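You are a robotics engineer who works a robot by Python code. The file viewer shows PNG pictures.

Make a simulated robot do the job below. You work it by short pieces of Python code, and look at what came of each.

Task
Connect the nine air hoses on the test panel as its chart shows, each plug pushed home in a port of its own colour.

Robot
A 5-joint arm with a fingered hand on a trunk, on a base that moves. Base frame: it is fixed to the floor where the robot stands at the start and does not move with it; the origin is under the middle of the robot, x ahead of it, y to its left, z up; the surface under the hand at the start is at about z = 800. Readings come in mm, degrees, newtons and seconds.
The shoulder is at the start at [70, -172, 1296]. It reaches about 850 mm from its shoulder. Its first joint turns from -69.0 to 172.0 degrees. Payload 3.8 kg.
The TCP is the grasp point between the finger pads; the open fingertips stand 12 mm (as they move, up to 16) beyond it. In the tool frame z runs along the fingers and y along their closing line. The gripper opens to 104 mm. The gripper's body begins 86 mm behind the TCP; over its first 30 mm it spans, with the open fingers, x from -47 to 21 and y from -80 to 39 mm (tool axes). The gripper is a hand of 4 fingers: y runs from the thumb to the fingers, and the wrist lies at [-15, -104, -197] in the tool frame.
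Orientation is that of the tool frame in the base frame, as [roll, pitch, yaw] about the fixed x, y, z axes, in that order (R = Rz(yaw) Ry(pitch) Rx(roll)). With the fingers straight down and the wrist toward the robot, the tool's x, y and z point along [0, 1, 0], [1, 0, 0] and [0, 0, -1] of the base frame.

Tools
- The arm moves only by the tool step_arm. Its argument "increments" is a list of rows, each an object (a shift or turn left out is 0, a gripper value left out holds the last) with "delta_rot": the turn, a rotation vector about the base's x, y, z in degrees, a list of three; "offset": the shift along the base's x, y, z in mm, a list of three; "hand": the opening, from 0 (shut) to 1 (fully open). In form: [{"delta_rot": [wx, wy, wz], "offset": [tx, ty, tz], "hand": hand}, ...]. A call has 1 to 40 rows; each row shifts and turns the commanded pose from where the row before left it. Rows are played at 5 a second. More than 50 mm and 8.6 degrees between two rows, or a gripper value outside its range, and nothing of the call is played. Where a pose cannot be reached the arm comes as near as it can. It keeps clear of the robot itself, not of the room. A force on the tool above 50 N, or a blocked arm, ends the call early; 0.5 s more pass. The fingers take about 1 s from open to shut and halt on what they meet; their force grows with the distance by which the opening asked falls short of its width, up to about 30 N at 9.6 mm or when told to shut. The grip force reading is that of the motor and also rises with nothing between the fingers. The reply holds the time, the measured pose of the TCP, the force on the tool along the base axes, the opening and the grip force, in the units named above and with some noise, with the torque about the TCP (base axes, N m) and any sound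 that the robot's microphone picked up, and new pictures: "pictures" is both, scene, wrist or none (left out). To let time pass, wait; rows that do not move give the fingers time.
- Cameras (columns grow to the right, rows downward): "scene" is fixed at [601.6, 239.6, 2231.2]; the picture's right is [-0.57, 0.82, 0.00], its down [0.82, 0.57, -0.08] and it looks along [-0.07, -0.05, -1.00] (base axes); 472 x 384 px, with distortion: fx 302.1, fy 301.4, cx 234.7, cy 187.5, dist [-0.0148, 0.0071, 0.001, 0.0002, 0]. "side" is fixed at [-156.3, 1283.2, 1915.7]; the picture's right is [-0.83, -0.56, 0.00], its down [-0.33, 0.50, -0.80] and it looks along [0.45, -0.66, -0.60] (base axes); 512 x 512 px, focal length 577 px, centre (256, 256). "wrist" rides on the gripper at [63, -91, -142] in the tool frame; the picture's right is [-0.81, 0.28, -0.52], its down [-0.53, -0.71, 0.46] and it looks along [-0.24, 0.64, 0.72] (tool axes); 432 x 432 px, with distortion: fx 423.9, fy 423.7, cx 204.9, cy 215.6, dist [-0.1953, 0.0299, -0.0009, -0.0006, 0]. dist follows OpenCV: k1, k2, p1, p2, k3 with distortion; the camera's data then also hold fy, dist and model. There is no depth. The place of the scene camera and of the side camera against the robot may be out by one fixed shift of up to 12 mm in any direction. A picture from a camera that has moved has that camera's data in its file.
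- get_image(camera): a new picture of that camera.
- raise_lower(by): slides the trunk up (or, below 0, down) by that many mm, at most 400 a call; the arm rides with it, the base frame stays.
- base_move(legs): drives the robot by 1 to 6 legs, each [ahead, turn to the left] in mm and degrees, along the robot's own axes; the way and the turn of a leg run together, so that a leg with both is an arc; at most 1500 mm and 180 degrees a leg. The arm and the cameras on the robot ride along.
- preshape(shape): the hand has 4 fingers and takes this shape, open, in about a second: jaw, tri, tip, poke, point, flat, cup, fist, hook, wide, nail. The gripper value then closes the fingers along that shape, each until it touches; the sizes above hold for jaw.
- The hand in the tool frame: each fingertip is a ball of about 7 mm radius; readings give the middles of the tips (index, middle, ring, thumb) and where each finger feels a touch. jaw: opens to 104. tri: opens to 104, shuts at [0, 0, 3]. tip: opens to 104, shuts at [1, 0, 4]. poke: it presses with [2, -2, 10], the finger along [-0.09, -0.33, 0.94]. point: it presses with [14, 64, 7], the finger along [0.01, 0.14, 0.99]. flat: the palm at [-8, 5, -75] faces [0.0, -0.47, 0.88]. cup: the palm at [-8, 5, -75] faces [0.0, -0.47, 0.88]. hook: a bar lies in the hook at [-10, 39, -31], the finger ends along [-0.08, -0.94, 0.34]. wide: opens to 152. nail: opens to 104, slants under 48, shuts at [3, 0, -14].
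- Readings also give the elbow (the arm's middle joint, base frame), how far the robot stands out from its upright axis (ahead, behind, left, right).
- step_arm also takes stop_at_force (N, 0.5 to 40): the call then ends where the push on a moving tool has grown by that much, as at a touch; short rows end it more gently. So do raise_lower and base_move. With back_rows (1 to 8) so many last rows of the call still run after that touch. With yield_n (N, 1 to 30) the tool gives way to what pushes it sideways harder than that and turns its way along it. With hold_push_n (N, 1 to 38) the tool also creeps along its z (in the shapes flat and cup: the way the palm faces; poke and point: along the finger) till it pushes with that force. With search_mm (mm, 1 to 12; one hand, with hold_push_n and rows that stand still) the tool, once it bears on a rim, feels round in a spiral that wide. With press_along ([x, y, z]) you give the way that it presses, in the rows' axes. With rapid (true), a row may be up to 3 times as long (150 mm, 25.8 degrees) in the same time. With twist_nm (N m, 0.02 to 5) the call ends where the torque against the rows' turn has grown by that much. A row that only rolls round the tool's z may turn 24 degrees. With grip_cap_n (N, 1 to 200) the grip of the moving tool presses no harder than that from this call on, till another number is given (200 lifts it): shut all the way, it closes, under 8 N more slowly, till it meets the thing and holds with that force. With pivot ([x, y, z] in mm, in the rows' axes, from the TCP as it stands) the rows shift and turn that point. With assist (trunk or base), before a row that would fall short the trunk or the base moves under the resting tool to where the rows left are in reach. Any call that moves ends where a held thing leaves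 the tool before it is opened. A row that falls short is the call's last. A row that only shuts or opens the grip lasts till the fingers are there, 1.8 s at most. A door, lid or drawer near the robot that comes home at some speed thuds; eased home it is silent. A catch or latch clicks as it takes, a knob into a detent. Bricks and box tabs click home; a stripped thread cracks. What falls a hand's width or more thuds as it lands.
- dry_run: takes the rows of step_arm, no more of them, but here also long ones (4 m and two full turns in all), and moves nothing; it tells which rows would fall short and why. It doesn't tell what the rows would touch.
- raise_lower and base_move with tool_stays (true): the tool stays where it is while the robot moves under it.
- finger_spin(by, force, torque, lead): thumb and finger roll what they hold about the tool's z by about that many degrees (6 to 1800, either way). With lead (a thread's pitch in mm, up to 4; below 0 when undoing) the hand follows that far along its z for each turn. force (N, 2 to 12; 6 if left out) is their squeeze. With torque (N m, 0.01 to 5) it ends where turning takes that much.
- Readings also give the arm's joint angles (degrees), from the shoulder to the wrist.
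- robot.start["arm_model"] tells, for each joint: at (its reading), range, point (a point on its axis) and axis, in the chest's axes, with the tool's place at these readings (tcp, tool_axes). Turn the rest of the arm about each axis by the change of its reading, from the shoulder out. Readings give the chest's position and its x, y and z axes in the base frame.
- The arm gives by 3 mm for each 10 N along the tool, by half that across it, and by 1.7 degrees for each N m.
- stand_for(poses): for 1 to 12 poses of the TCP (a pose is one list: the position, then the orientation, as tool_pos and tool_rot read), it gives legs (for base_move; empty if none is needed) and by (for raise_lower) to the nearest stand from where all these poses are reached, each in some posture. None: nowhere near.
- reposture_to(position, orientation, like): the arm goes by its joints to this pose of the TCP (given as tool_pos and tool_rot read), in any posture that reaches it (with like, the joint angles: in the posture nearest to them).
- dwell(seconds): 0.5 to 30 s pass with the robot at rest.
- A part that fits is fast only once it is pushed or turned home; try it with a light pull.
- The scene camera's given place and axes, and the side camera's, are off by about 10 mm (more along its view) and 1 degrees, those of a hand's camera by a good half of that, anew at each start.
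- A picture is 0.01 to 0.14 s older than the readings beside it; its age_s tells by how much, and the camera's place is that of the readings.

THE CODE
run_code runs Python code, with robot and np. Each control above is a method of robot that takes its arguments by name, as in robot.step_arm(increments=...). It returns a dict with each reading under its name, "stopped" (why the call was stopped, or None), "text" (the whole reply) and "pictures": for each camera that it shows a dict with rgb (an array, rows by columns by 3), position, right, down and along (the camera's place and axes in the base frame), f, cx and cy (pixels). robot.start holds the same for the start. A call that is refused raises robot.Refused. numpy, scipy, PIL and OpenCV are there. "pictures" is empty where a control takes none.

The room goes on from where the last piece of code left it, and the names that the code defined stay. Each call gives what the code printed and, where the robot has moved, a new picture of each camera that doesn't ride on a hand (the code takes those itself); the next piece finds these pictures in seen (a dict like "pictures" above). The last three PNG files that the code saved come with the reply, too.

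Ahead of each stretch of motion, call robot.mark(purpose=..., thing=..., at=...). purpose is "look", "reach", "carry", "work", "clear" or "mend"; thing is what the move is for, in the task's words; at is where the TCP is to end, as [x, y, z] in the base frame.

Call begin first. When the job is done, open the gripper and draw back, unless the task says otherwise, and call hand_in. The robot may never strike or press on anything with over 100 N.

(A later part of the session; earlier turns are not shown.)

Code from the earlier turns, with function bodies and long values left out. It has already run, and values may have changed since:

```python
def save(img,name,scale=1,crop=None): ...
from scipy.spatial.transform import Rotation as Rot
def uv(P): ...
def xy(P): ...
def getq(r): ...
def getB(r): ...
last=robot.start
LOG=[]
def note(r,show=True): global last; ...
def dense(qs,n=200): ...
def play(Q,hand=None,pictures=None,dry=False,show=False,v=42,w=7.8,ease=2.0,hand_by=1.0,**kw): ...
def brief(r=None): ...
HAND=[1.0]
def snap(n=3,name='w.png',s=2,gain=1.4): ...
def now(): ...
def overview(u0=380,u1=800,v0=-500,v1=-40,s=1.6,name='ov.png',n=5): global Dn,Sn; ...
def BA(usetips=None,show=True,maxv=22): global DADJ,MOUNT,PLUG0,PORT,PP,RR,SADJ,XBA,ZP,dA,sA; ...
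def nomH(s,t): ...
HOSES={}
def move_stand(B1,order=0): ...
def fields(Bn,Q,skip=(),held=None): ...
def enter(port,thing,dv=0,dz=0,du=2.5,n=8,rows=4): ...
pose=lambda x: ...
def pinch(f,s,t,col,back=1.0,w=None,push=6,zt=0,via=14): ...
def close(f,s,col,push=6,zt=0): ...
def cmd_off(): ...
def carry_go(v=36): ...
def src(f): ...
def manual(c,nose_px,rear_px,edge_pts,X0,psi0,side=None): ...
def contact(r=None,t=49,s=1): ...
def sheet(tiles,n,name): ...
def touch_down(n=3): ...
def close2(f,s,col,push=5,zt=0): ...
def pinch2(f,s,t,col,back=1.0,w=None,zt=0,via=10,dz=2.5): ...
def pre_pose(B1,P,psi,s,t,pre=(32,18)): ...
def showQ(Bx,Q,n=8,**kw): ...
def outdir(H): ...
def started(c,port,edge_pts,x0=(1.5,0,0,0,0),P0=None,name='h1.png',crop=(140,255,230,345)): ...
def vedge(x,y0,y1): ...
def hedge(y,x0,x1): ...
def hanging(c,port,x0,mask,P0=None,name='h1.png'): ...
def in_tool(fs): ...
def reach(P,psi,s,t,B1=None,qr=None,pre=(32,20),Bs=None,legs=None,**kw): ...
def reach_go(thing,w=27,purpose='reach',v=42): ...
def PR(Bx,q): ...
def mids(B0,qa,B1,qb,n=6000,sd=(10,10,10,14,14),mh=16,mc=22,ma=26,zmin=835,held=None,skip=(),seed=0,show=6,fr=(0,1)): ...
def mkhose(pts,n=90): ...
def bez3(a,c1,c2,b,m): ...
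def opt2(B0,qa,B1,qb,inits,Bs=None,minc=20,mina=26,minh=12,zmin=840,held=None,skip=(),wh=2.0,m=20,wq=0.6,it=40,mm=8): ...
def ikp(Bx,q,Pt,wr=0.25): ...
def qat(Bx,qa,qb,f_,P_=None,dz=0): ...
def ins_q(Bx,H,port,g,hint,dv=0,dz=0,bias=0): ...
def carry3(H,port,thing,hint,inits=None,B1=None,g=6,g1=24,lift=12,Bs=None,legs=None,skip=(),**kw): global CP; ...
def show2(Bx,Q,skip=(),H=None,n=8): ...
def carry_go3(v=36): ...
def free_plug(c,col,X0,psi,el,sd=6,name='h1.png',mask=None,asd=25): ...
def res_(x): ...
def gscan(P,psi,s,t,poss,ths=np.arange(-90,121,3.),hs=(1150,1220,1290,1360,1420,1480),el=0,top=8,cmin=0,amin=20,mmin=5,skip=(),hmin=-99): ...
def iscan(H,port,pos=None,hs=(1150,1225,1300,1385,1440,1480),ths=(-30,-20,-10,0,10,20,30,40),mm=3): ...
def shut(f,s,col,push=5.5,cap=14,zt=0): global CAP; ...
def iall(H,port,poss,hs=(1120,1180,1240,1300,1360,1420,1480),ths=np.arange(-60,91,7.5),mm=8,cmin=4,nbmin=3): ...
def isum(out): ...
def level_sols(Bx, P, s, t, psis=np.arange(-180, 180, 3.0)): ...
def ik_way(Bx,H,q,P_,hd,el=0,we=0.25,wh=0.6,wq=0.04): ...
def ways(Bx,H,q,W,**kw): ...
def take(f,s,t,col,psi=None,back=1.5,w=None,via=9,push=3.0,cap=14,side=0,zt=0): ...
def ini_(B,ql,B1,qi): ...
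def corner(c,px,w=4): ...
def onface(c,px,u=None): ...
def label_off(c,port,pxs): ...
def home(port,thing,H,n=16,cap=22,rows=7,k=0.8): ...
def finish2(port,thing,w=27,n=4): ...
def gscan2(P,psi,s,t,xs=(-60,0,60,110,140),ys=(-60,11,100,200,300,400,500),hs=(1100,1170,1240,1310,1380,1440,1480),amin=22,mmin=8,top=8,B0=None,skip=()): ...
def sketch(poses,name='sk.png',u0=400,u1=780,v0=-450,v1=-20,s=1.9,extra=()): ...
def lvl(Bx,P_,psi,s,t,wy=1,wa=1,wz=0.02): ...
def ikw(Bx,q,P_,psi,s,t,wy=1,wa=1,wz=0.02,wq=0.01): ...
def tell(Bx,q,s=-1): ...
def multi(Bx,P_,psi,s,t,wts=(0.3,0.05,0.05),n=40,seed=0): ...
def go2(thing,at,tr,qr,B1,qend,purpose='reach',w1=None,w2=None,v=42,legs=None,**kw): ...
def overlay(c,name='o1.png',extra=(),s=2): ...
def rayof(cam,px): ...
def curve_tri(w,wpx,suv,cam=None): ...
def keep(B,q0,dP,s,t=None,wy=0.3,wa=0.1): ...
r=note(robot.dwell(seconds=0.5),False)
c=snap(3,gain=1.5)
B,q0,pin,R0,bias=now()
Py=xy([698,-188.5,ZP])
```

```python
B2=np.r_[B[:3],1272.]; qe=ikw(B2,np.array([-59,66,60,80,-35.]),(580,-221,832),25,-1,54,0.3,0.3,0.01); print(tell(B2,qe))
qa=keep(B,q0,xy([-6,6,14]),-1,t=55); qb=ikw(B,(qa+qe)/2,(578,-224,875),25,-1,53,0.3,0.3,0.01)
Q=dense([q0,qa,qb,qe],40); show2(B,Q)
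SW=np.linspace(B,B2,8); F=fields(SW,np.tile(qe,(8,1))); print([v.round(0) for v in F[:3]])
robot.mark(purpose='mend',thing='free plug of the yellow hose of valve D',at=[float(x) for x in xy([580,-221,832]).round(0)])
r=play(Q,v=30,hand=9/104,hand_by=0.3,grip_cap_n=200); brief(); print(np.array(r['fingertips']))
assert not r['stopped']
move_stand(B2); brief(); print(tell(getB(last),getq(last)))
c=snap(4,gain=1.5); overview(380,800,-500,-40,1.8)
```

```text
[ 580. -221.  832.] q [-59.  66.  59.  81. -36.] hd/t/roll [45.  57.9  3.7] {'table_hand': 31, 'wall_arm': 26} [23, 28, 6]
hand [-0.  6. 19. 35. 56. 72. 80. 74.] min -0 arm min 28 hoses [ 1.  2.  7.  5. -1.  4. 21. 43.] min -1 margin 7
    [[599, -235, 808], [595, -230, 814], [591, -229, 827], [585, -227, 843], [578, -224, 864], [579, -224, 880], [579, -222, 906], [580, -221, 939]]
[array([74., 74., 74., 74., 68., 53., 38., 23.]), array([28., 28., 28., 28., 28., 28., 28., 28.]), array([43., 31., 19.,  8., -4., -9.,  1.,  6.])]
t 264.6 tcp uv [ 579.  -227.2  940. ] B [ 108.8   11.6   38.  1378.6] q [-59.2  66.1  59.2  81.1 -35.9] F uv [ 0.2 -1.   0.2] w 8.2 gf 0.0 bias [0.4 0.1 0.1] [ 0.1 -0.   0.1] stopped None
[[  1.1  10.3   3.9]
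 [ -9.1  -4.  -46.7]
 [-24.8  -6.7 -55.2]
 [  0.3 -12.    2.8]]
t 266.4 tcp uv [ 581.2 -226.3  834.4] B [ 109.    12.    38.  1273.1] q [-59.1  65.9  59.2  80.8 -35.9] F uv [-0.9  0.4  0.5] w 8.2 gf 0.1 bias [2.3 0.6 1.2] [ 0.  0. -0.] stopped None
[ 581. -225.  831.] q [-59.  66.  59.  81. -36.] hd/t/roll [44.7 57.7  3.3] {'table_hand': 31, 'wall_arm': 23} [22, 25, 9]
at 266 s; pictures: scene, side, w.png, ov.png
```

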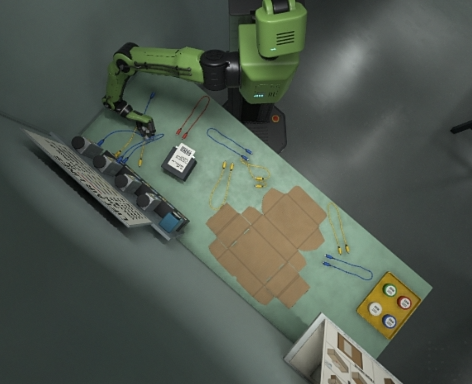

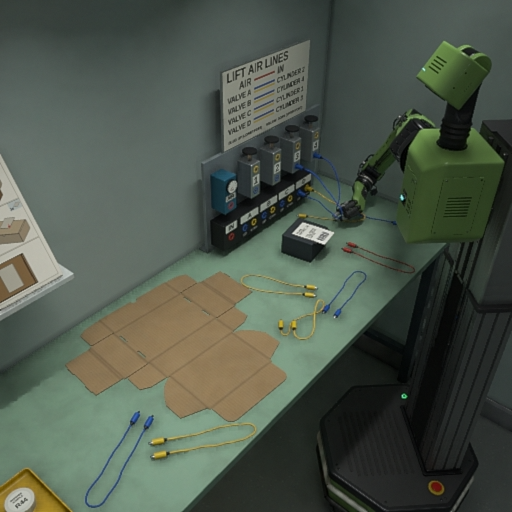

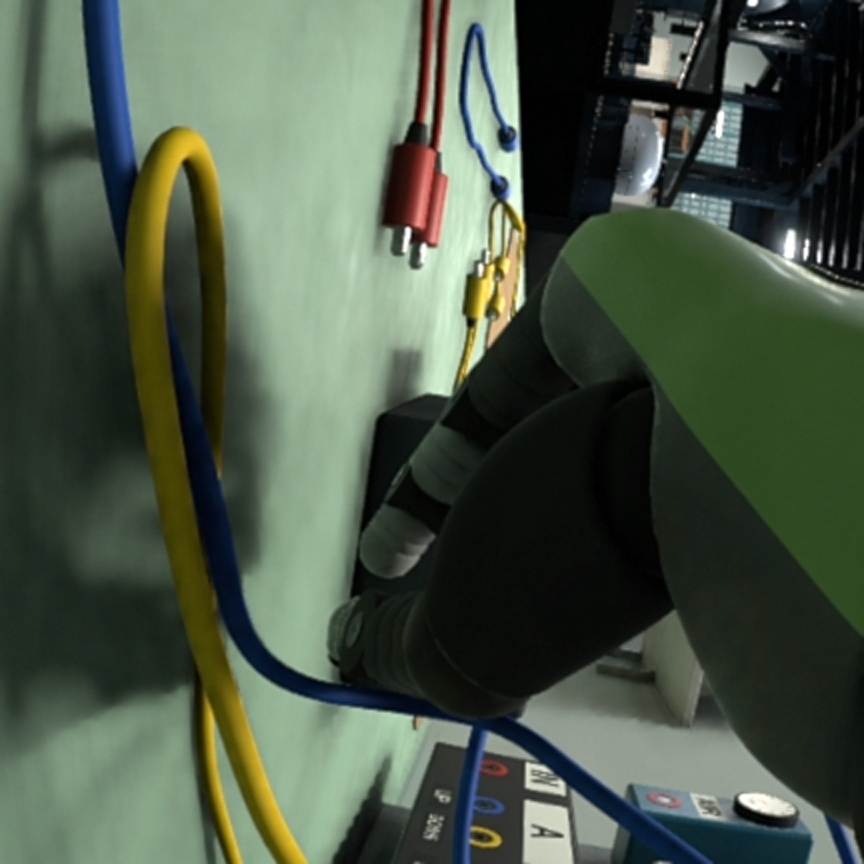

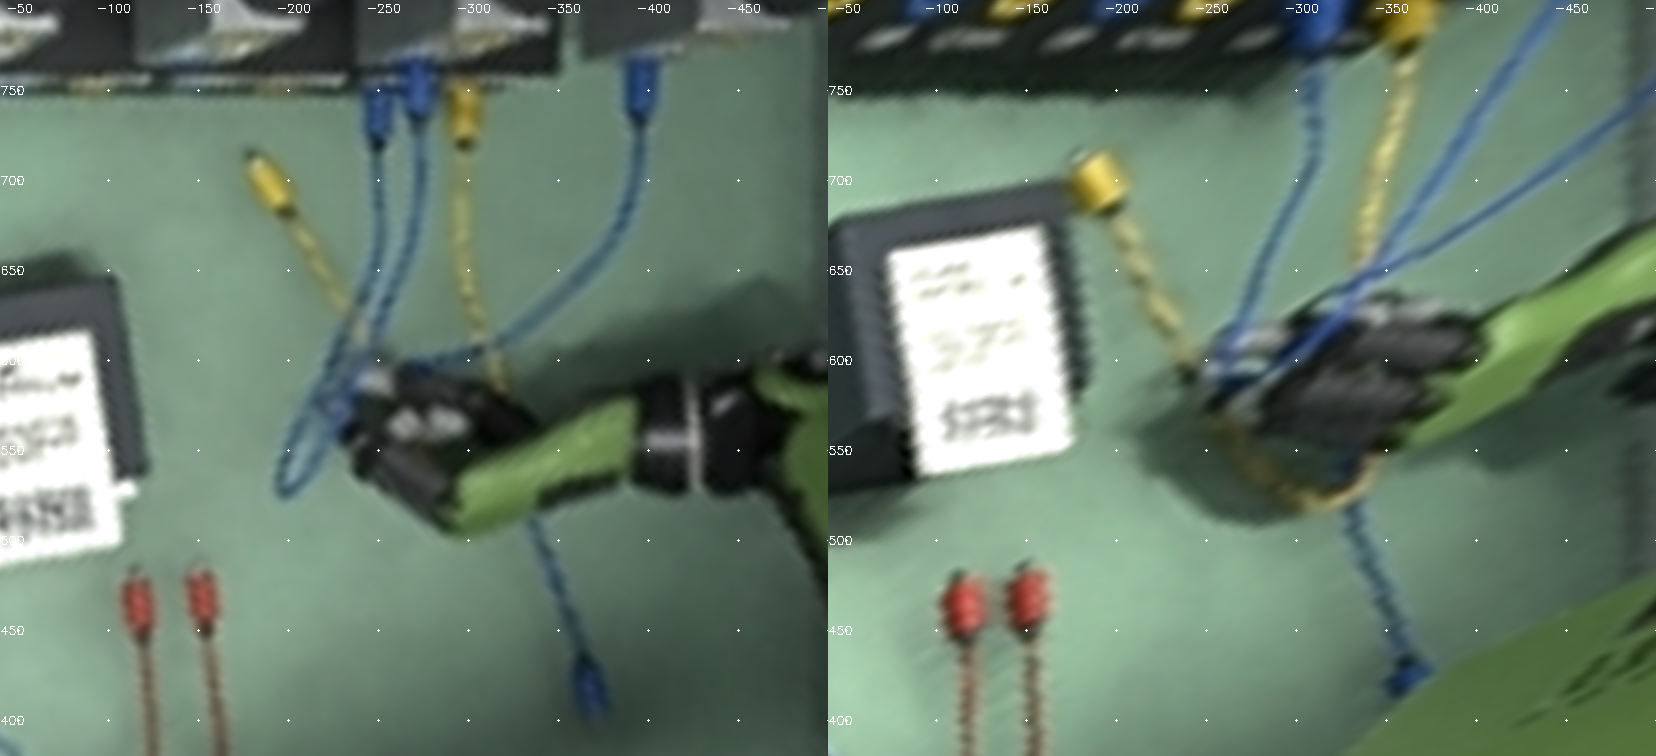

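```python
B,q0,pin,R0,bias=now(); Qs=[q0]
for P_,t_ in (((596,-228,816),58),((625,-224,811.5),58.5),((655,-213,811.5),58)):
    Qs.append(ikw(B,Qs[-1],np.array(P_)-uv(bias),25,-1,t_,0.3,0.3,0.01)); print(tell(B,Qs[-1]))
robot.mark(purpose='reach',thing='free plug of the yellow hose of valve D',at=[float(x) for x in Py.round(0)])
r=play(dense(Qs,40),v=10,ease=1,stop_at_force=5); brief(); print(r.get('touch'),r['stopped'])
c=snap(4,gain=1.5); overview(380,800,-500,-40,1.8)
```

```text
[ 595. -229.  815.] q [-57.  64.  59.  76. -36.] hd/t/roll [40.4 58.   0. ] {'table_hand': 18, 'wall_arm': 25} [7, 27, -3]
[ 624. -225.  811.] q [-52.  63.  56.  74. -33.] hd/t/roll [35.5 58.5  0. ] {'table_hand': 14, 'wall_arm': 32} [2, 34, -5]
[ 654. -214.  811.] q [-48.  63.  56.  70. -28.] hd/t/roll [31.9 58.   0. ] {'table_hand': 14, 'wall_arm': 48} [2, 50, -17]
t 270.1 tcp uv [ 651.2 -215.5  814.4] B [ 109.6   12.3   38.  1273. ] q [-48.3  63.2  56.2  70.3 -28.6] F uv [-0.3 -0.4  0.9] w 8.3 gf 0.0 bias [-0.3 -0.8  0.4] [ 0.1 -0.   0. ] stopped None
None None
at 270 s; pictures: scene, side, w.png, ov.png
```

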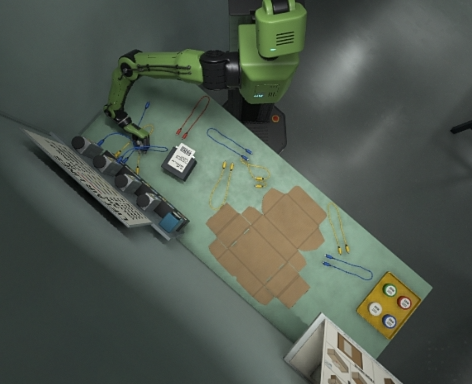

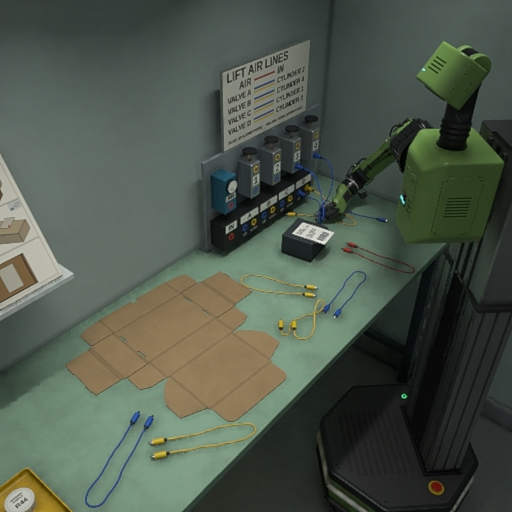

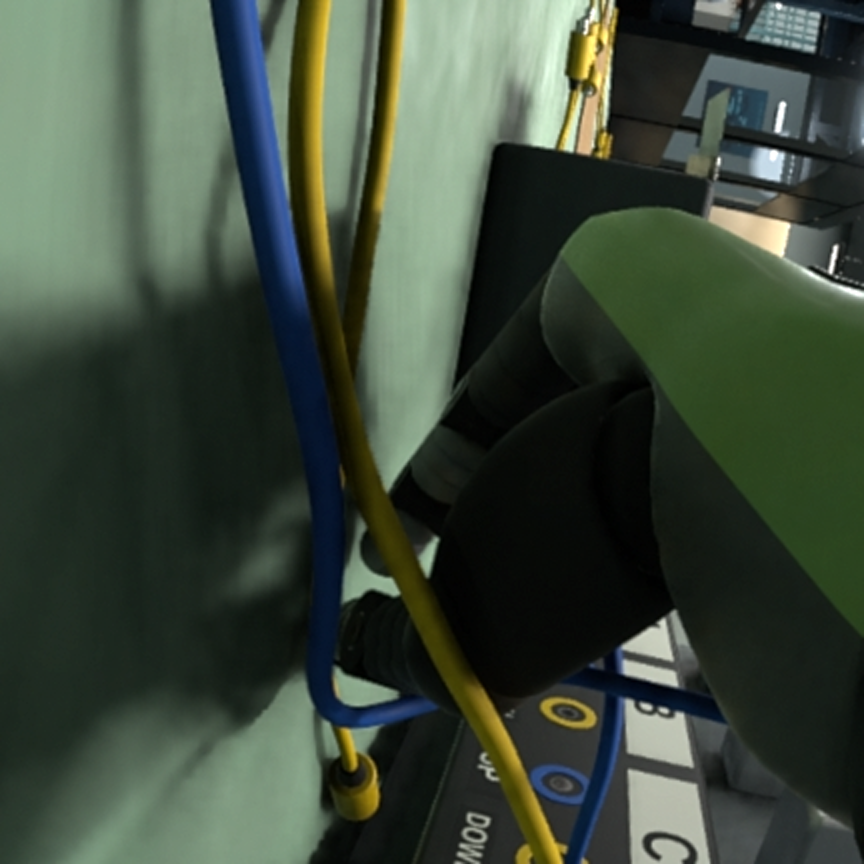

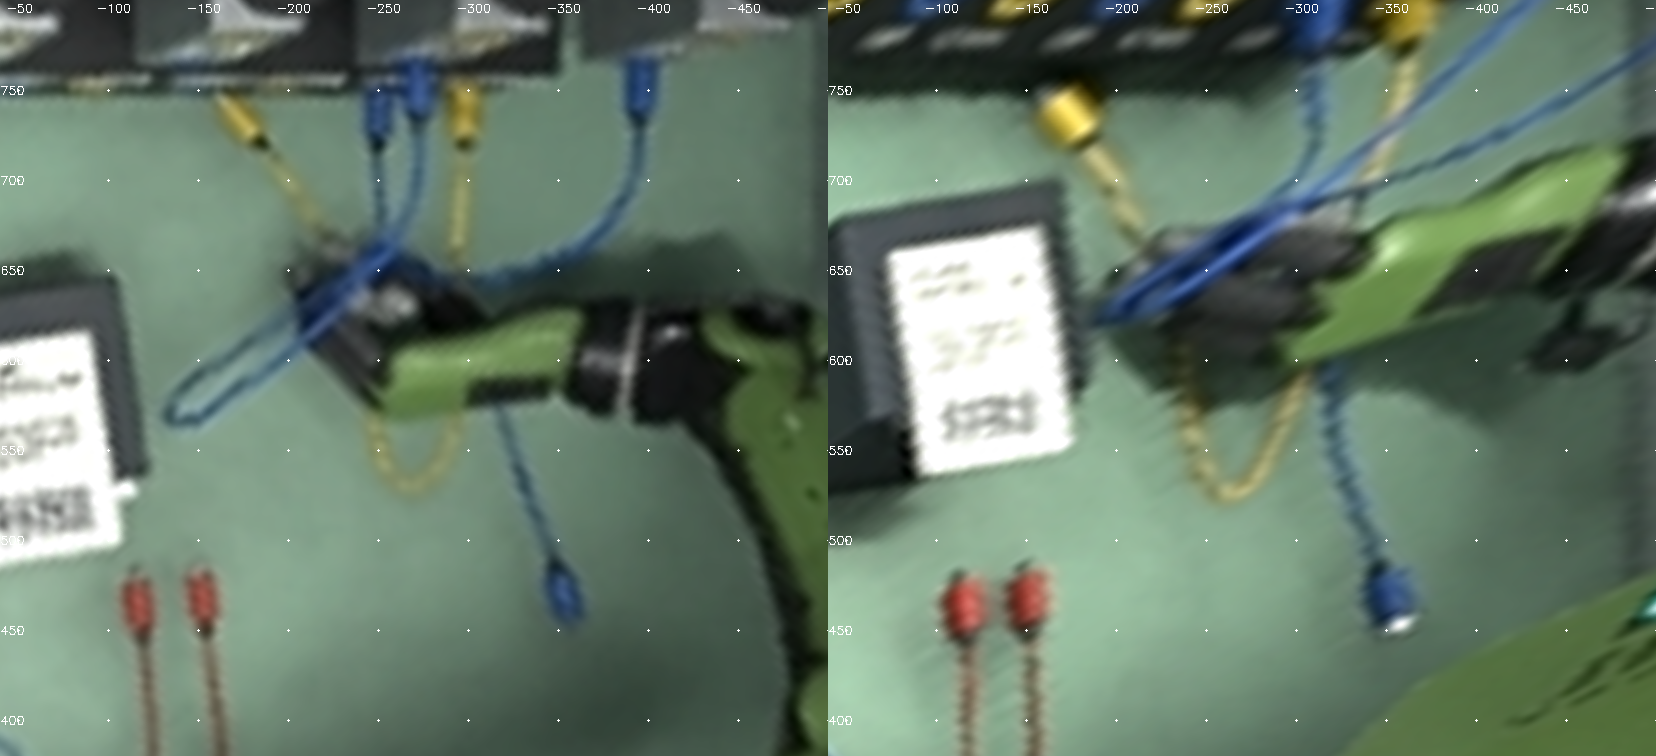

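```python
print({l.get('shape') for l in LOG if isinstance(l,dict)} if isinstance(LOG[0],dict) else type(LOG[0]))
B,q0,pin,R0,bias=now(); Qs=[q0]
for P_,t_ in (((648,-228,818),57),((636,-238,819),56),((606,-236,821),55),((582,-228,830),54)):
    Qs.append(ikw(B,Qs[-1],np.array(P_)-uv(bias),25,-1,t_,0.3,0.3,0.01)); print(tell(B,Qs[-1]))
robot.mark(purpose='mend',thing='yellow hose of valve D, to draw its free plug back from the panel',at=[float(x) for x in xy([582,-228,830]).round(0)])
r=play(dense(Qs,40),v=14,ease=1); brief(); print(r.get('touch'),r['stopped'])
c=snap(4,gain=1.5); overview(380,800,-500,-40,1.8)
```

```text
{'tip'}
[ 648. -227.  818.] q [-50.  64.  54.  73. -28.] hd/t/roll [33.8 57.   0. ] {'table_hand': 21, 'wall_arm': 33} [10, 35, -15]
[ 636. -237.  819.] q [-52.  65.  54.  75. -29.] hd/t/roll [35.2 56.   0. ] {'table_hand': 23, 'wall_arm': 23} [11, 25, -11]
[ 606. -235.  821.] q [-57.  66.  57.  76. -33.] hd/t/roll [40.9 55.   0. ] {'table_hand': 25, 'wall_arm': 23} [13, 25, -7]
[ 582. -227.  830.] q [-59.  66.  59.  81. -36.] hd/t/roll [44.1 57.3  3.2] {'table_hand': 31, 'wall_arm': 21} [21, 23, 7]
t 272.2 tcp uv [ 580.6 -231.2  830.8] B [ 109.7   12.1   38.  1273. ] q [-58.9  65.7  58.8  80.5 -35.3] F uv [-0.2 -0.   0.4] w 8.3 gf 0.0 bias [-0.6 -1.6 -0.5] [-0.   0.1  0.1] stopped None
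None None
at 272 s; pictures: scene, side, w.png, ov.png
```

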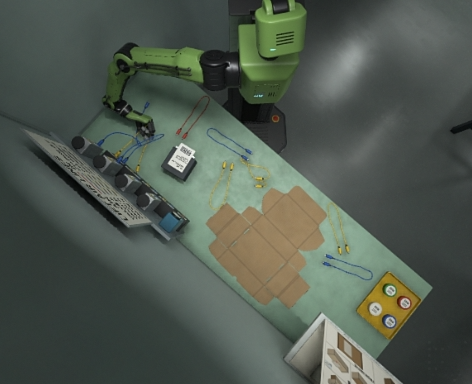

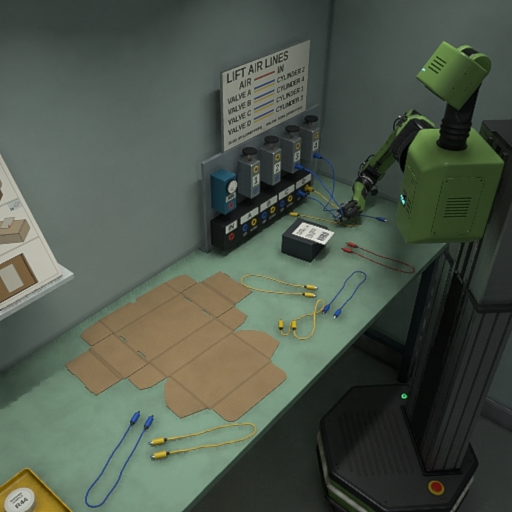

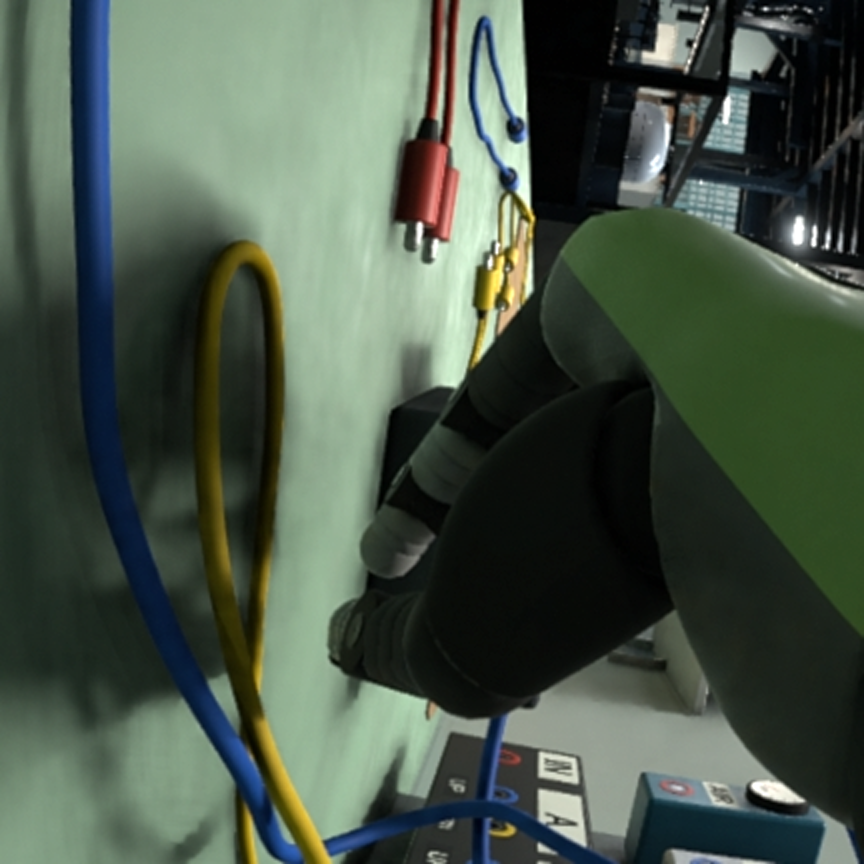

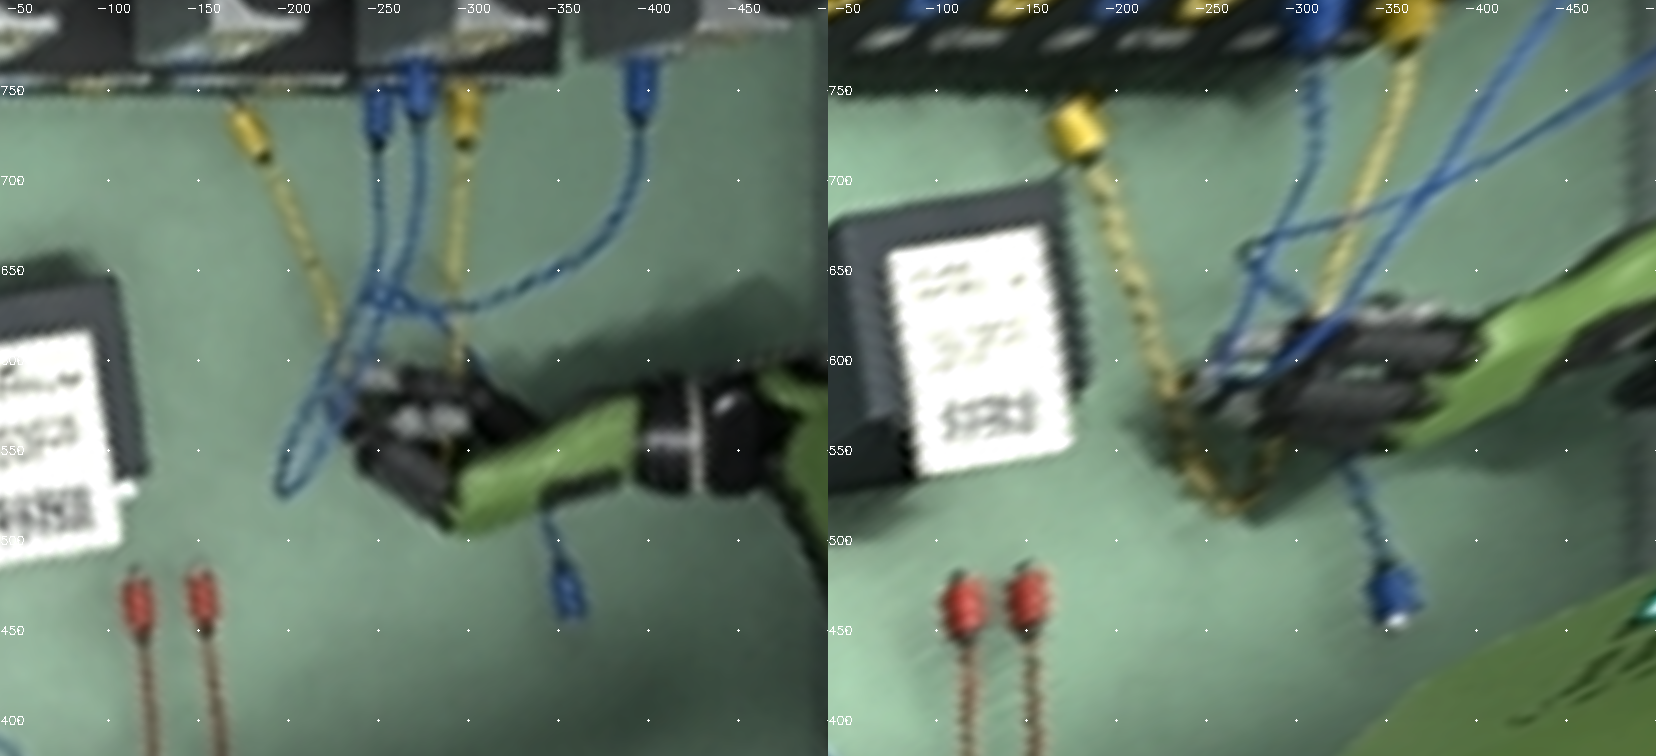

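```python
HOSES['y1']=mkhose([[717,-272,870],[680,-274,866],[630,-280,845],[580,-285,822],[540,-285,808],[517,-263,804],[540,-242,802],[600,-226,802],[650,-213,802],[712,-186,806]],120)
HOSES['b2']=mkhose([[717,-309,987],[690,-308,980],[660,-298,955],[635,-275,910],[628,-250,875],[634,-236,845],[634,-250,822],[612,-283,812],[560,-312,804],[490,-345,805]],120)
Py=xy([727,-178.5,ZP])
for ps_ in (10,20):
    G=gscan2(Py,ps_,1,47,xs=(0,60,108.4,140),ys=(-60,12.6,100,200,300),hs=(1170,1240,1310,1380,1445),top=8)
Hp=nomH(1,47)
for port in ('Cy','3y'):
    print(port); IA=iall(Hp,port,[np.array([108.4,12.6])],hs=(1170,1240,1310,1380,1445),ths=np.arange(-30,46,7.5),nbmin=-50)
    for o in IA: print('  ',o['B'][2:].round(0),'r%d m%d c%d a%d nb%d'%(o['roll'],o['m'],o['ch'],o['ca'],o['nb']),o['q'])
```

```text
s 1 t 47 psi 10: 39 solutions, 0 good
s 1 t 47 psi 20: 28 solutions, 23 good
   [   0.   13.   31. 1170.] [-12.  58.  97. -62. 143.] {'table_hand': 1, 'manifold_hand': 10, 'printer_hand': 52, 'printer_arm': 32, 'label_arm': 34} arm 34 hose -43 m 29 base 170
   [   0.  -60.   39. 1170.] [-20.  63. 102. -71. 155.] {'table_hand': 1, 'manifold_hand': 11, 'printer_hand': 52, 'printer_arm': 32, 'label_arm': 34} arm 34 hose -43 m 17 base 129
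   [   0.  200.   31. 1240.] [-17.  61.  60. -23. 148.] {'table_hand': 1, 'manifold_hand': 10, 'printer_hand': 52, 'printer_arm': 32, 'label_arm': 34} arm 34 hose -43 m 24 base 204
   [  60.  100.   14. 1170.] [ -1.  45.  97. -56. 118.] {'table_hand': 1, 'manifold_hand': 10, 'printer_hand': 52, 'printer_arm': 32, 'label_arm': 34} arm 34 hose -43 m 47 base 170
   [  60.  200.   19. 1240.] [-11.  54.  74. -31. 133.] {'table_hand': 1, 'manifold_hand': 10, 'printer_hand': 52, 'printer_arm': 32, 'label_arm': 34} arm 34 hose -43 m 39 base 173
   [   0.  100.   14. 1170.] [ 13.  38.  84. -53. 107.] {'table_hand': 1, 'table_arm': 59, 'manifold_hand': 10, 'printer_hand': 52, 'printer_arm': 32, 'label_arm': 34} arm 34 hose -43 m 60 base 170
   [   0.  200.   20. 1310.] [ 17.  41.  33. -10. 109.] {'table_hand': 1, 'manifold_hand': 10, 'printer_hand': 52, 'printer_arm': 32, 'label_arm': 34} arm 34 hose -43 m 31 base 230
   [ 108.  200.   11. 1240.] [ -8.  48.  83. -34. 123.] {'table_hand': 1, 'manifold_hand': 10, 'printer_hand': 52, 'printer_arm': 32, 'label_arm': 34} arm 34 hose -43 m 49 base 146
Cy
   [ -22. 1170.] r53 m9 c24 a25 nb-7 [ 30. -14.  94. -90. 111.]
   [  15. 1170.] r22 m11 c24 a42 nb10 [   8.   35.  119. -101.  138.]
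   [ -22. 1240.] r52 m10 c24 a81 nb-7 [ 25. -13.  86. -78. 109.]
   [ -15. 1240.] r47 m18 c24 a68 nb-5 [ 22.  -5.  93. -80. 114.]
   [  -8. 1240.] r43 m26 c24 a60 nb-2 [ 19.   3.  99. -82. 119.]
   [   0. 1240.] r38 m29 c24 a61 nb2 [ 14.  12. 104. -83. 126.]
   [   8. 1240.] r32 m28 c24 a74 nb7 [  9.  22. 108. -85. 134.]
   [  15. 1240.] r26 m25 c24 a99 nb8 [  2.  33. 112. -87. 143.]
   [  22. 1240.] r19 m13 c24 a99 nb11 [ -7.  43. 114. -90. 154.]
   [ -22. 1310.] r50 m11 c24 a122 nb-7 [ 23. -12.  76. -65. 108.]
   [ -15. 1310.] r47 m18 c24 a122 nb-5 [ 19.  -5.  83. -67. 113.]
   [  -8. 1310.] r43 m26 c24 a122 nb-2 [ 16.   3.  89. -69. 120.]
   [   0. 1310.] r39 m34 c24 a122 nb1 [ 11.  11.  94. -70. 127.]
   [   8. 1310.] r35 m33 c24 a122 nb5 [  5.  20.  98. -71. 136.]
   [  15. 1310.] r31 m22 c24 a116 nb7 [ -2.  30. 102. -73. 146.]
   [  22. 1310.] r26 m9 c24 a109 nb8 [-10.  39. 105. -75. 158.]
   [ -22. 1380.] r49 m12 c24 a122 nb-6 [ 24. -11.  61. -50. 108.]
   [ -15. 1380.] r46 m19 c24 a122 nb-5 [ 20.  -4.  69. -53. 113.]
   [  -8. 1380.] r43 m26 c24 a122 nb-2 [ 15.   3.  75. -55. 120.]
   [   0. 1380.] r41 m33 c24 a122 nb0 [ 10.  10.  81. -56. 127.]
   [   8. 1380.] r38 m33 c24 a122 nb2 [  5.  18.  85. -57. 136.]
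   [  15. 1380.] r35 m21 c24 a122 nb5 [ -2.  26.  89. -58. 147.]
   [ -22. 1445.] r47 m13 c24 a122 nb-5 [ 30. -10.  37. -32. 108.]
   [ -15. 1445.] r46 m19 c24 a122 nb-4 [ 23.  -4.  49. -37. 113.]
   [  -8. 1445.] r44 m25 c24 a122 nb-3 [ 18.   2.  57. -40. 120.]
   [   0. 1445.] r42 m32 c24 a122 nb-1 [ 13.   9.  64. -42. 127.]
   [   8. 1445.] r40 m34 c24 a122 nb1 [  7.  16.  69. -43. 136.]
   [  15. 1445.] r38 m22 c24 a122 nb2 [  1.  23.  73. -44. 146.]
   [  22. 1445.] r37 m10 c24 a122 nb3 [ -7.  29.  76. -44. 157.]
3y
   [ -22. 1310.] r50 m12 c26 a154 nb49 [ 35. -11.  97. -98. 110.]
   [ -15. 1310.] r44 m10 c26 a155 nb50 [  33.   -3.  103. -100.  113.]
   [ -22. 1380.] r49 m12 c26 a154 nb49 [ 29. -11.  92. -87. 109.]
   [ -15. 1380.] r44 m21 c26 a155 nb50 [ 26.  -2.  98. -89. 113.]
   [  -8. 1380.] r39 m21 c26 a155 nb51 [ 23.   7. 104. -91. 117.]
   [   0. 1380.] r33 m20 c26 a155 nb53 [ 18.  16. 109. -92. 123.]
   [   8. 1380.] r26 m18 c26 a154 nb55 [ 12.  27. 114. -94. 131.]
   [  15. 1380.] r18 m16 c25 a128 nb57 [  4.  38. 117. -96. 140.]
   [  22. 1380.] r10 m13 c25 a99 nb60 [ -6.  50. 119. -99. 151.]
   [ -22. 1445.] r48 m13 c26 a155 nb49 [ 25. -10.  85. -75. 108.]
   [ -15. 1445.] r44 m21 c26 a155 nb50 [ 22.  -2.  91. -77. 112.]
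   [  -8. 1445.] r39 m29 c26 a155 nb51 [ 18.   6.  97. -79. 118.]
   [   0. 1445.] r34 m32 c26 a155 nb52 [ 13.  15. 102. -80. 125.]
   [   8. 1445.] r29 m30 c26 a154 nb54 [  7.  25. 106. -82. 134.]
   [  15. 1445.] r23 m23 c25 a131 nb56 [ -1.  36. 110. -84. 144.]
   [  22. 1445.] r16 m10 c25 a101 nb58 [-11.  46. 112. -86. 156.]
at 272 s; pictures: none, as the robot has not moved
```

```python
for r_ in LOG:
    tc=r_.get('touch'); 
    if r_['time_s']>230: break
    if r_['grasp_force']>1.5 or (tc and (tc[0] or tc[3])):
        ft=np.array(r_['fingertips']); R_=Rot.from_euler('xyz',r_['tool_rot'],degrees=True).as_matrix()
        d=[(np.array(tc[i])-ft[i]).round(1).tolist() if tc and tc[i] else None for i in (0,3)]
        print(r_['time_s'],uv(r_['tool_pos']).round(0).astype(int).tolist(),'xz %.2f'%R_[2,0],'gf',r_['grasp_force'],'D %.1f'%np.linalg.norm(ft[0]-ft[3]),d,'M' if tc and (tc[1] or tc[2]) else '')
```

```text
5.8 [696, -373, 864] xz -0.60 gf 7.0 D 40.0 [None, None] 
10.4 [732, -381, 812] xz -0.59 gf 0.0 D 42.8 [None, [3.4, -4.1, 8.4]] 
12.2 [732, -381, 813] xz -0.59 gf 13.1 D 21.8 [[1.3, -3.7, 0.4], [1.3, 4.7, 0.3]] 
16.2 [676, -223, 868] xz -0.29 gf 13.9 D 21.3 [[1.6, -3.7, 0.3], [0.4, 4.4, 0.3]] 
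17.7 [722, -221, 872] xz -0.27 gf 13.8 D 21.3 [[1.2, -3.9, 0.8], [1.7, 4.4, 0.0]] 
19.9 [733, -219, 871] xz -0.27 gf 24.1 D 13.0 [None, None] M
28.5 [726, -274, 810] xz -0.78 gf 0.1 D 42.6 [[3.3, 1.8, 8.9], [4.4, -4.0, 9.4]] 
29.6 [726, -274, 811] xz -0.78 gf 30.0 D 26.0 [[-0.6, -3.0, 2.2], [0.2, 6.4, 0.6]] 
32.9 [672, -224, 872] xz -0.28 gf 6.8 D 23.4 [[-0.7, -4.2, -0.7], [-0.1, 5.9, -0.2]] 
35.1 [716, -221, 871] xz -0.22 gf 13.8 D 23.0 [[-1.4, -3.6, -0.3], [0.1, 4.1, 0.4]] 
37.2 [721, -221, 872] xz -0.22 gf 27.0 D 22.7 [[0.5, -4.6, -1.0], [-1.6, 4.7, 0.1]] 
39.3 [724, -222, 872] xz -0.22 gf 29.8 D 20.9 [[0.1, -2.5, -1.4], [0.2, 4.0, 0.9]] 
40.8 [724, -222, 871] xz -0.23 gf 30.0 D 21.9 [[0.2, -3.9, -1.3], [-1.0, 5.1, 0.6]] 
42.1 [723, -225, 873] xz -0.09 gf 26.4 D 21.7 [[-1.0, -3.4, -1.3], [0.8, 5.4, 0.8]] 
43.5 [727, -224, 874] xz -0.09 gf 30.0 D 21.7 [[-0.1, -4.6, -2.0], [0.6, 5.5, 1.5]] 
44.9 [730, -223, 873] xz -0.09 gf 30.3 D 22.2 [[-0.2, -3.6, -0.2], [1.2, 5.1, 0.8]] 
47.0 [725, -223, 873] xz -0.10 gf 30.2 D 21.9 [[-1.9, -4.4, -1.0], [0.8, 3.7, 1.9]] 
57.6 [659, -305, 810] xz -0.77 gf 0.2 D 42.5 [[2.5, 2.2, 8.1], [4.4, -4.2, 8.3]] 
58.3 [661, -303, 811] xz -0.77 gf 0.1 D 30.4 [[3.5, 1.3, 7.2], [2.6, -2.1, 9.5]] 
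59.5 [661, -304, 811] xz -0.77 gf 30.2 D 20.5 [[0.4, -2.9, 1.2], [0.7, 3.9, 0.8]] 
62.4 [675, -197, 985] xz -0.45 gf 6.8 D 23.5 [[1.0, -5.1, 0.1], [0.4, 5.3, 1.3]] 
64.5 [714, -196, 990] xz -0.45 gf 12.9 D 22.9 [[0.6, -4.1, 0.0], [-0.2, 4.3, 0.5]] 
67.5 [714, -191, 990] xz -0.35 gf 9.5 D 22.8 [[-0.1, -3.2, 0.1], [0.8, 5.5, 0.9]] 
68.8 [714, -194, 990] xz -0.42 gf 10.1 D 22.8 [[0.7, -3.0, 0.0], [-0.2, 5.3, 1.4]] 
70.3 [718, -195, 989] xz -0.42 gf 21.9 D 22.9 [[-0.9, -4.1, -0.8], [-0.1, 5.6, 1.7]] 
72.6 [728, -195, 991] xz -0.42 gf 22.5 D 21.7 [[-0.2, -3.6, -0.7], [0.6, 4.4, 0.2]] 
74.4 [724, -195, 991] xz -0.42 gf 22.2 D 21.3 [[-0.6, -3.4, -1.1], [0.4, 4.6, 0.6]] 
92.6 [567, -217, 812] xz 0.73 gf 0.1 D 38.0 [None, [-5.9, -2.2, 8.0]] 
93.8 [567, -217, 812] xz 0.73 gf 0.1 D 38.7 [None, [-5.9, -2.2, 7.6]] 
99.2 [565, -216, 810] xz 0.73 gf 10.0 D 23.4 [[0.4, -5.4, 0.5], [-0.4, 5.6, 1.3]] 
103.4 [712, -273, 873] xz 0.71 gf 9.9 D 22.4 [[-1.5, -3.7, 0.1], [-0.5, 5.4, 2.2]] 
105.7 [720, -274, 873] xz 0.72 gf 2.9 D 15.1 [None, None] 
112.0 [710, -235, 811] xz 0.75 gf 0.0 D 41.2 [None, [-5.8, -1.6, 9.3]] 
112.9 [710, -236, 810] xz 0.76 gf 0.1 D 40.9 [[-6.1, 1.0, 7.0], [-5.1, -2.7, 9.5]] 
114.0 [711, -235, 812] xz 0.76 gf 10.8 D 25.4 [[-2.7, -1.3, 3.0], [-3.3, 0.5, 4.1]] 
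115.2 [706, -245, 828] xz 0.74 gf 8.0 D 13.8 [None, None] 
122.4 [713, -240, 811] xz 0.77 gf 6.0 D 41.8 [[-4.9, 0.4, 7.3], [-5.2, -2.5, 9.0]] 
123.9 [714, -242, 809] xz 0.77 gf 29.9 D 21.0 [[-0.1, -3.9, 1.1], [-0.9, 4.2, 0.1]] 
126.7 [712, -271, 870] xz 0.71 gf 7.0 D 22.5 [[-1.1, -3.4, 0.3], [0.5, 5.7, 3.8]] 
133.2 [677, -217, 810] xz 0.76 gf 0.1 D 41.0 [None, [-6.3, -1.5, 8.5]] 
134.2 [676, -219, 811] xz 0.76 gf 0.0 D 40.2 [[-5.1, 1.7, 6.5], [-6.2, -2.4, 6.8]] 
135.3 [675, -217, 811] xz 0.76 gf 30.7 D 22.6 [[-2.4, -1.9, 2.3], [0.2, 3.3, 3.8]] 
136.5 [676, -218, 815] xz 0.76 gf 9.4 D 22.4 [[-1.8, -4.3, -0.2], [1.2, 5.6, 1.8]] 
137.2 [676, -218, 815] xz 0.76 gf 9.7 D 22.7 [[-0.9, -3.3, -0.5], [0.6, 5.9, -0.8]] 
137.9 [676, -218, 815] xz 0.76 gf 9.9 D 22.7 [[-0.7, -3.7, -1.1], [0.4, 5.4, -0.6]] 
140.6 [714, -274, 875] xz 0.69 gf 9.9 D 24.2 [[-0.8, -4.1, 0.2], [0.2, 5.7, 0.6]] 
142.7 [720, -273, 874] xz 0.69 gf 21.8 D 19.7 [[-0.4, -2.5, 0.7], [-1.8, 3.9, 3.1]] 
144.7 [727, -275, 875] xz 0.69 gf 22.0 D 18.3 [[-0.1, -1.4, 1.0], [-0.7, 4.1, 1.4]] 
146.3 [730, -276, 878] xz 0.69 gf 26.5 D 12.6 [[-4.3, 0.3, 6.5], [-2.1, 1.6, 3.7]] 
151.3 [704, -276, 864] xz 0.68 gf 5.9 D 7.4 [[5.6, -0.7, -4.2], [6.4, 2.3, -5.6]] 
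156.5 [718, -274, 870] xz 0.68 gf 23.9 D 21.8 [[1.0, -3.7, -0.7], [0.2, 4.2, -0.9]] 
157.2 [719, -274, 870] xz 0.68 gf 23.1 D 22.2 [[1.5, -2.9, -0.4], [0.8, 5.0, 0.2]] 
158.9 [726, -272, 869] xz 0.68 gf 23.6 D 22.9 [[0.3, -4.5, -0.7], [0.6, 4.2, 1.1]] 
160.5 [723, -271, 870] xz 0.68 gf 23.9 D 22.1 [[1.0, -3.7, -1.6], [-0.8, 4.3, 0.5]] 
171.4 [527, -200, 810] xz 0.75 gf 0.1 D 39.3 [[-4.8, 0.7, 6.4], [-5.7, -2.6, 8.0]] 
173.4 [528, -200, 811] xz 0.75 gf 0.0 D 40.7 [[-5.6, 1.2, 6.5], [-5.6, -1.7, 9.4]] 
174.5 [528, -201, 811] xz 0.75 gf 29.4 D 23.4 [[-2.2, -4.1, 2.7], [-1.9, 4.0, 3.2]] 
176.6 [644, -256, 897] xz 0.66 gf 10.2 D 23.4 [[-0.7, -3.7, 1.1], [0.1, 5.2, 1.4]] 
178.4 [644, -257, 985] xz 0.66 gf 10.1 D 23.4 [[-0.5, -4.0, 1.2], [0.3, 4.5, 0.7]] 
182.4 [689, -239, 1014] xz 0.63 gf 9.9 D 12.9 [None, None] 
193.1 [461, -319, 812] xz -0.54 gf 0.0 D 31.2 [[2.5, 12.2, -14.7], None] 
194.7 [460, -319, 812] xz -0.54 gf 6.7 D 35.7 [[2.6, 1.3, 7.5], [3.6, -2.3, 9.4]] 
195.7 [461, -319, 812] xz -0.54 gf 0.9 D 32.3 [[2.9, 0.9, 9.6], [3.6, -2.1, 8.6]] 
196.8 [460, -319, 814] xz -0.53 gf 28.9 D 21.2 [[-0.8, -3.9, 2.3], [2.6, 3.0, 0.6]] 
198.1 [462, -319, 818] xz -0.54 gf 6.3 D 22.7 [[0.3, -4.0, 0.6], [2.5, 5.2, 0.7]] 
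203.3 [460, -315, 813] xz -0.43 gf 0.0 D 42.0 [[2.0, 2.4, 8.5], None] 
205.2 [460, -315, 813] xz -0.43 gf 30.5 D 20.0 [[-0.3, -3.1, 1.8], [0.5, 3.9, 0.7]] 
206.1 [460, -314, 819] xz -0.43 gf 5.5 D 23.4 [[1.1, -4.9, 1.1], [1.3, 5.4, 2.4]] 
212.6 [518, -322, 819] xz -0.79 gf 4.7 D 13.6 [[2.5, -4.6, 2.0], [5.1, 4.0, 3.6]] 
215.7 [516, -331, 809] xz -0.84 gf 0.1 D 41.9 [[3.0, 1.7, 7.0], [4.5, -2.6, 9.1]] 
217.0 [517, -329, 809] xz -0.84 gf 30.1 D 22.1 [[0.1, -1.8, 2.6], [0.1, 4.4, 0.5]] 
218.2 [515, -331, 814] xz -0.83 gf 6.5 D 23.4 [[0.3, -5.8, -1.0], [-0.3, 3.7, 0.6]] 
221.3 [713, -306, 988] xz -0.25 gf 6.2 D 23.5 [[0.5, -4.2, 0.0], [0.1, 5.5, 0.0]] 
222.9 [721, -305, 986] xz -0.25 gf 14.0 D 22.6 [[0.5, -4.5, -0.2], [-0.4, 4.7, 0.3]] 
224.5 [725, -306, 985] xz -0.25 gf 21.7 D 22.0 [[-0.1, -4.0, -0.3], [-0.1, 5.4, 0.6]] 
226.1 [729, -305, 986] xz -0.25 gf 24.0 D 22.0 [[0.5, -4.0, 0.8], [-1.1, 5.2, 0.7]] 
227.7 [727, -306, 987] xz -0.25 gf 24.1 D 22.6 [[-0.5, -3.9, 1.0], [0.5, 4.9, 2.2]]
at 272 s; pictures: none, as the robot has not moved
```

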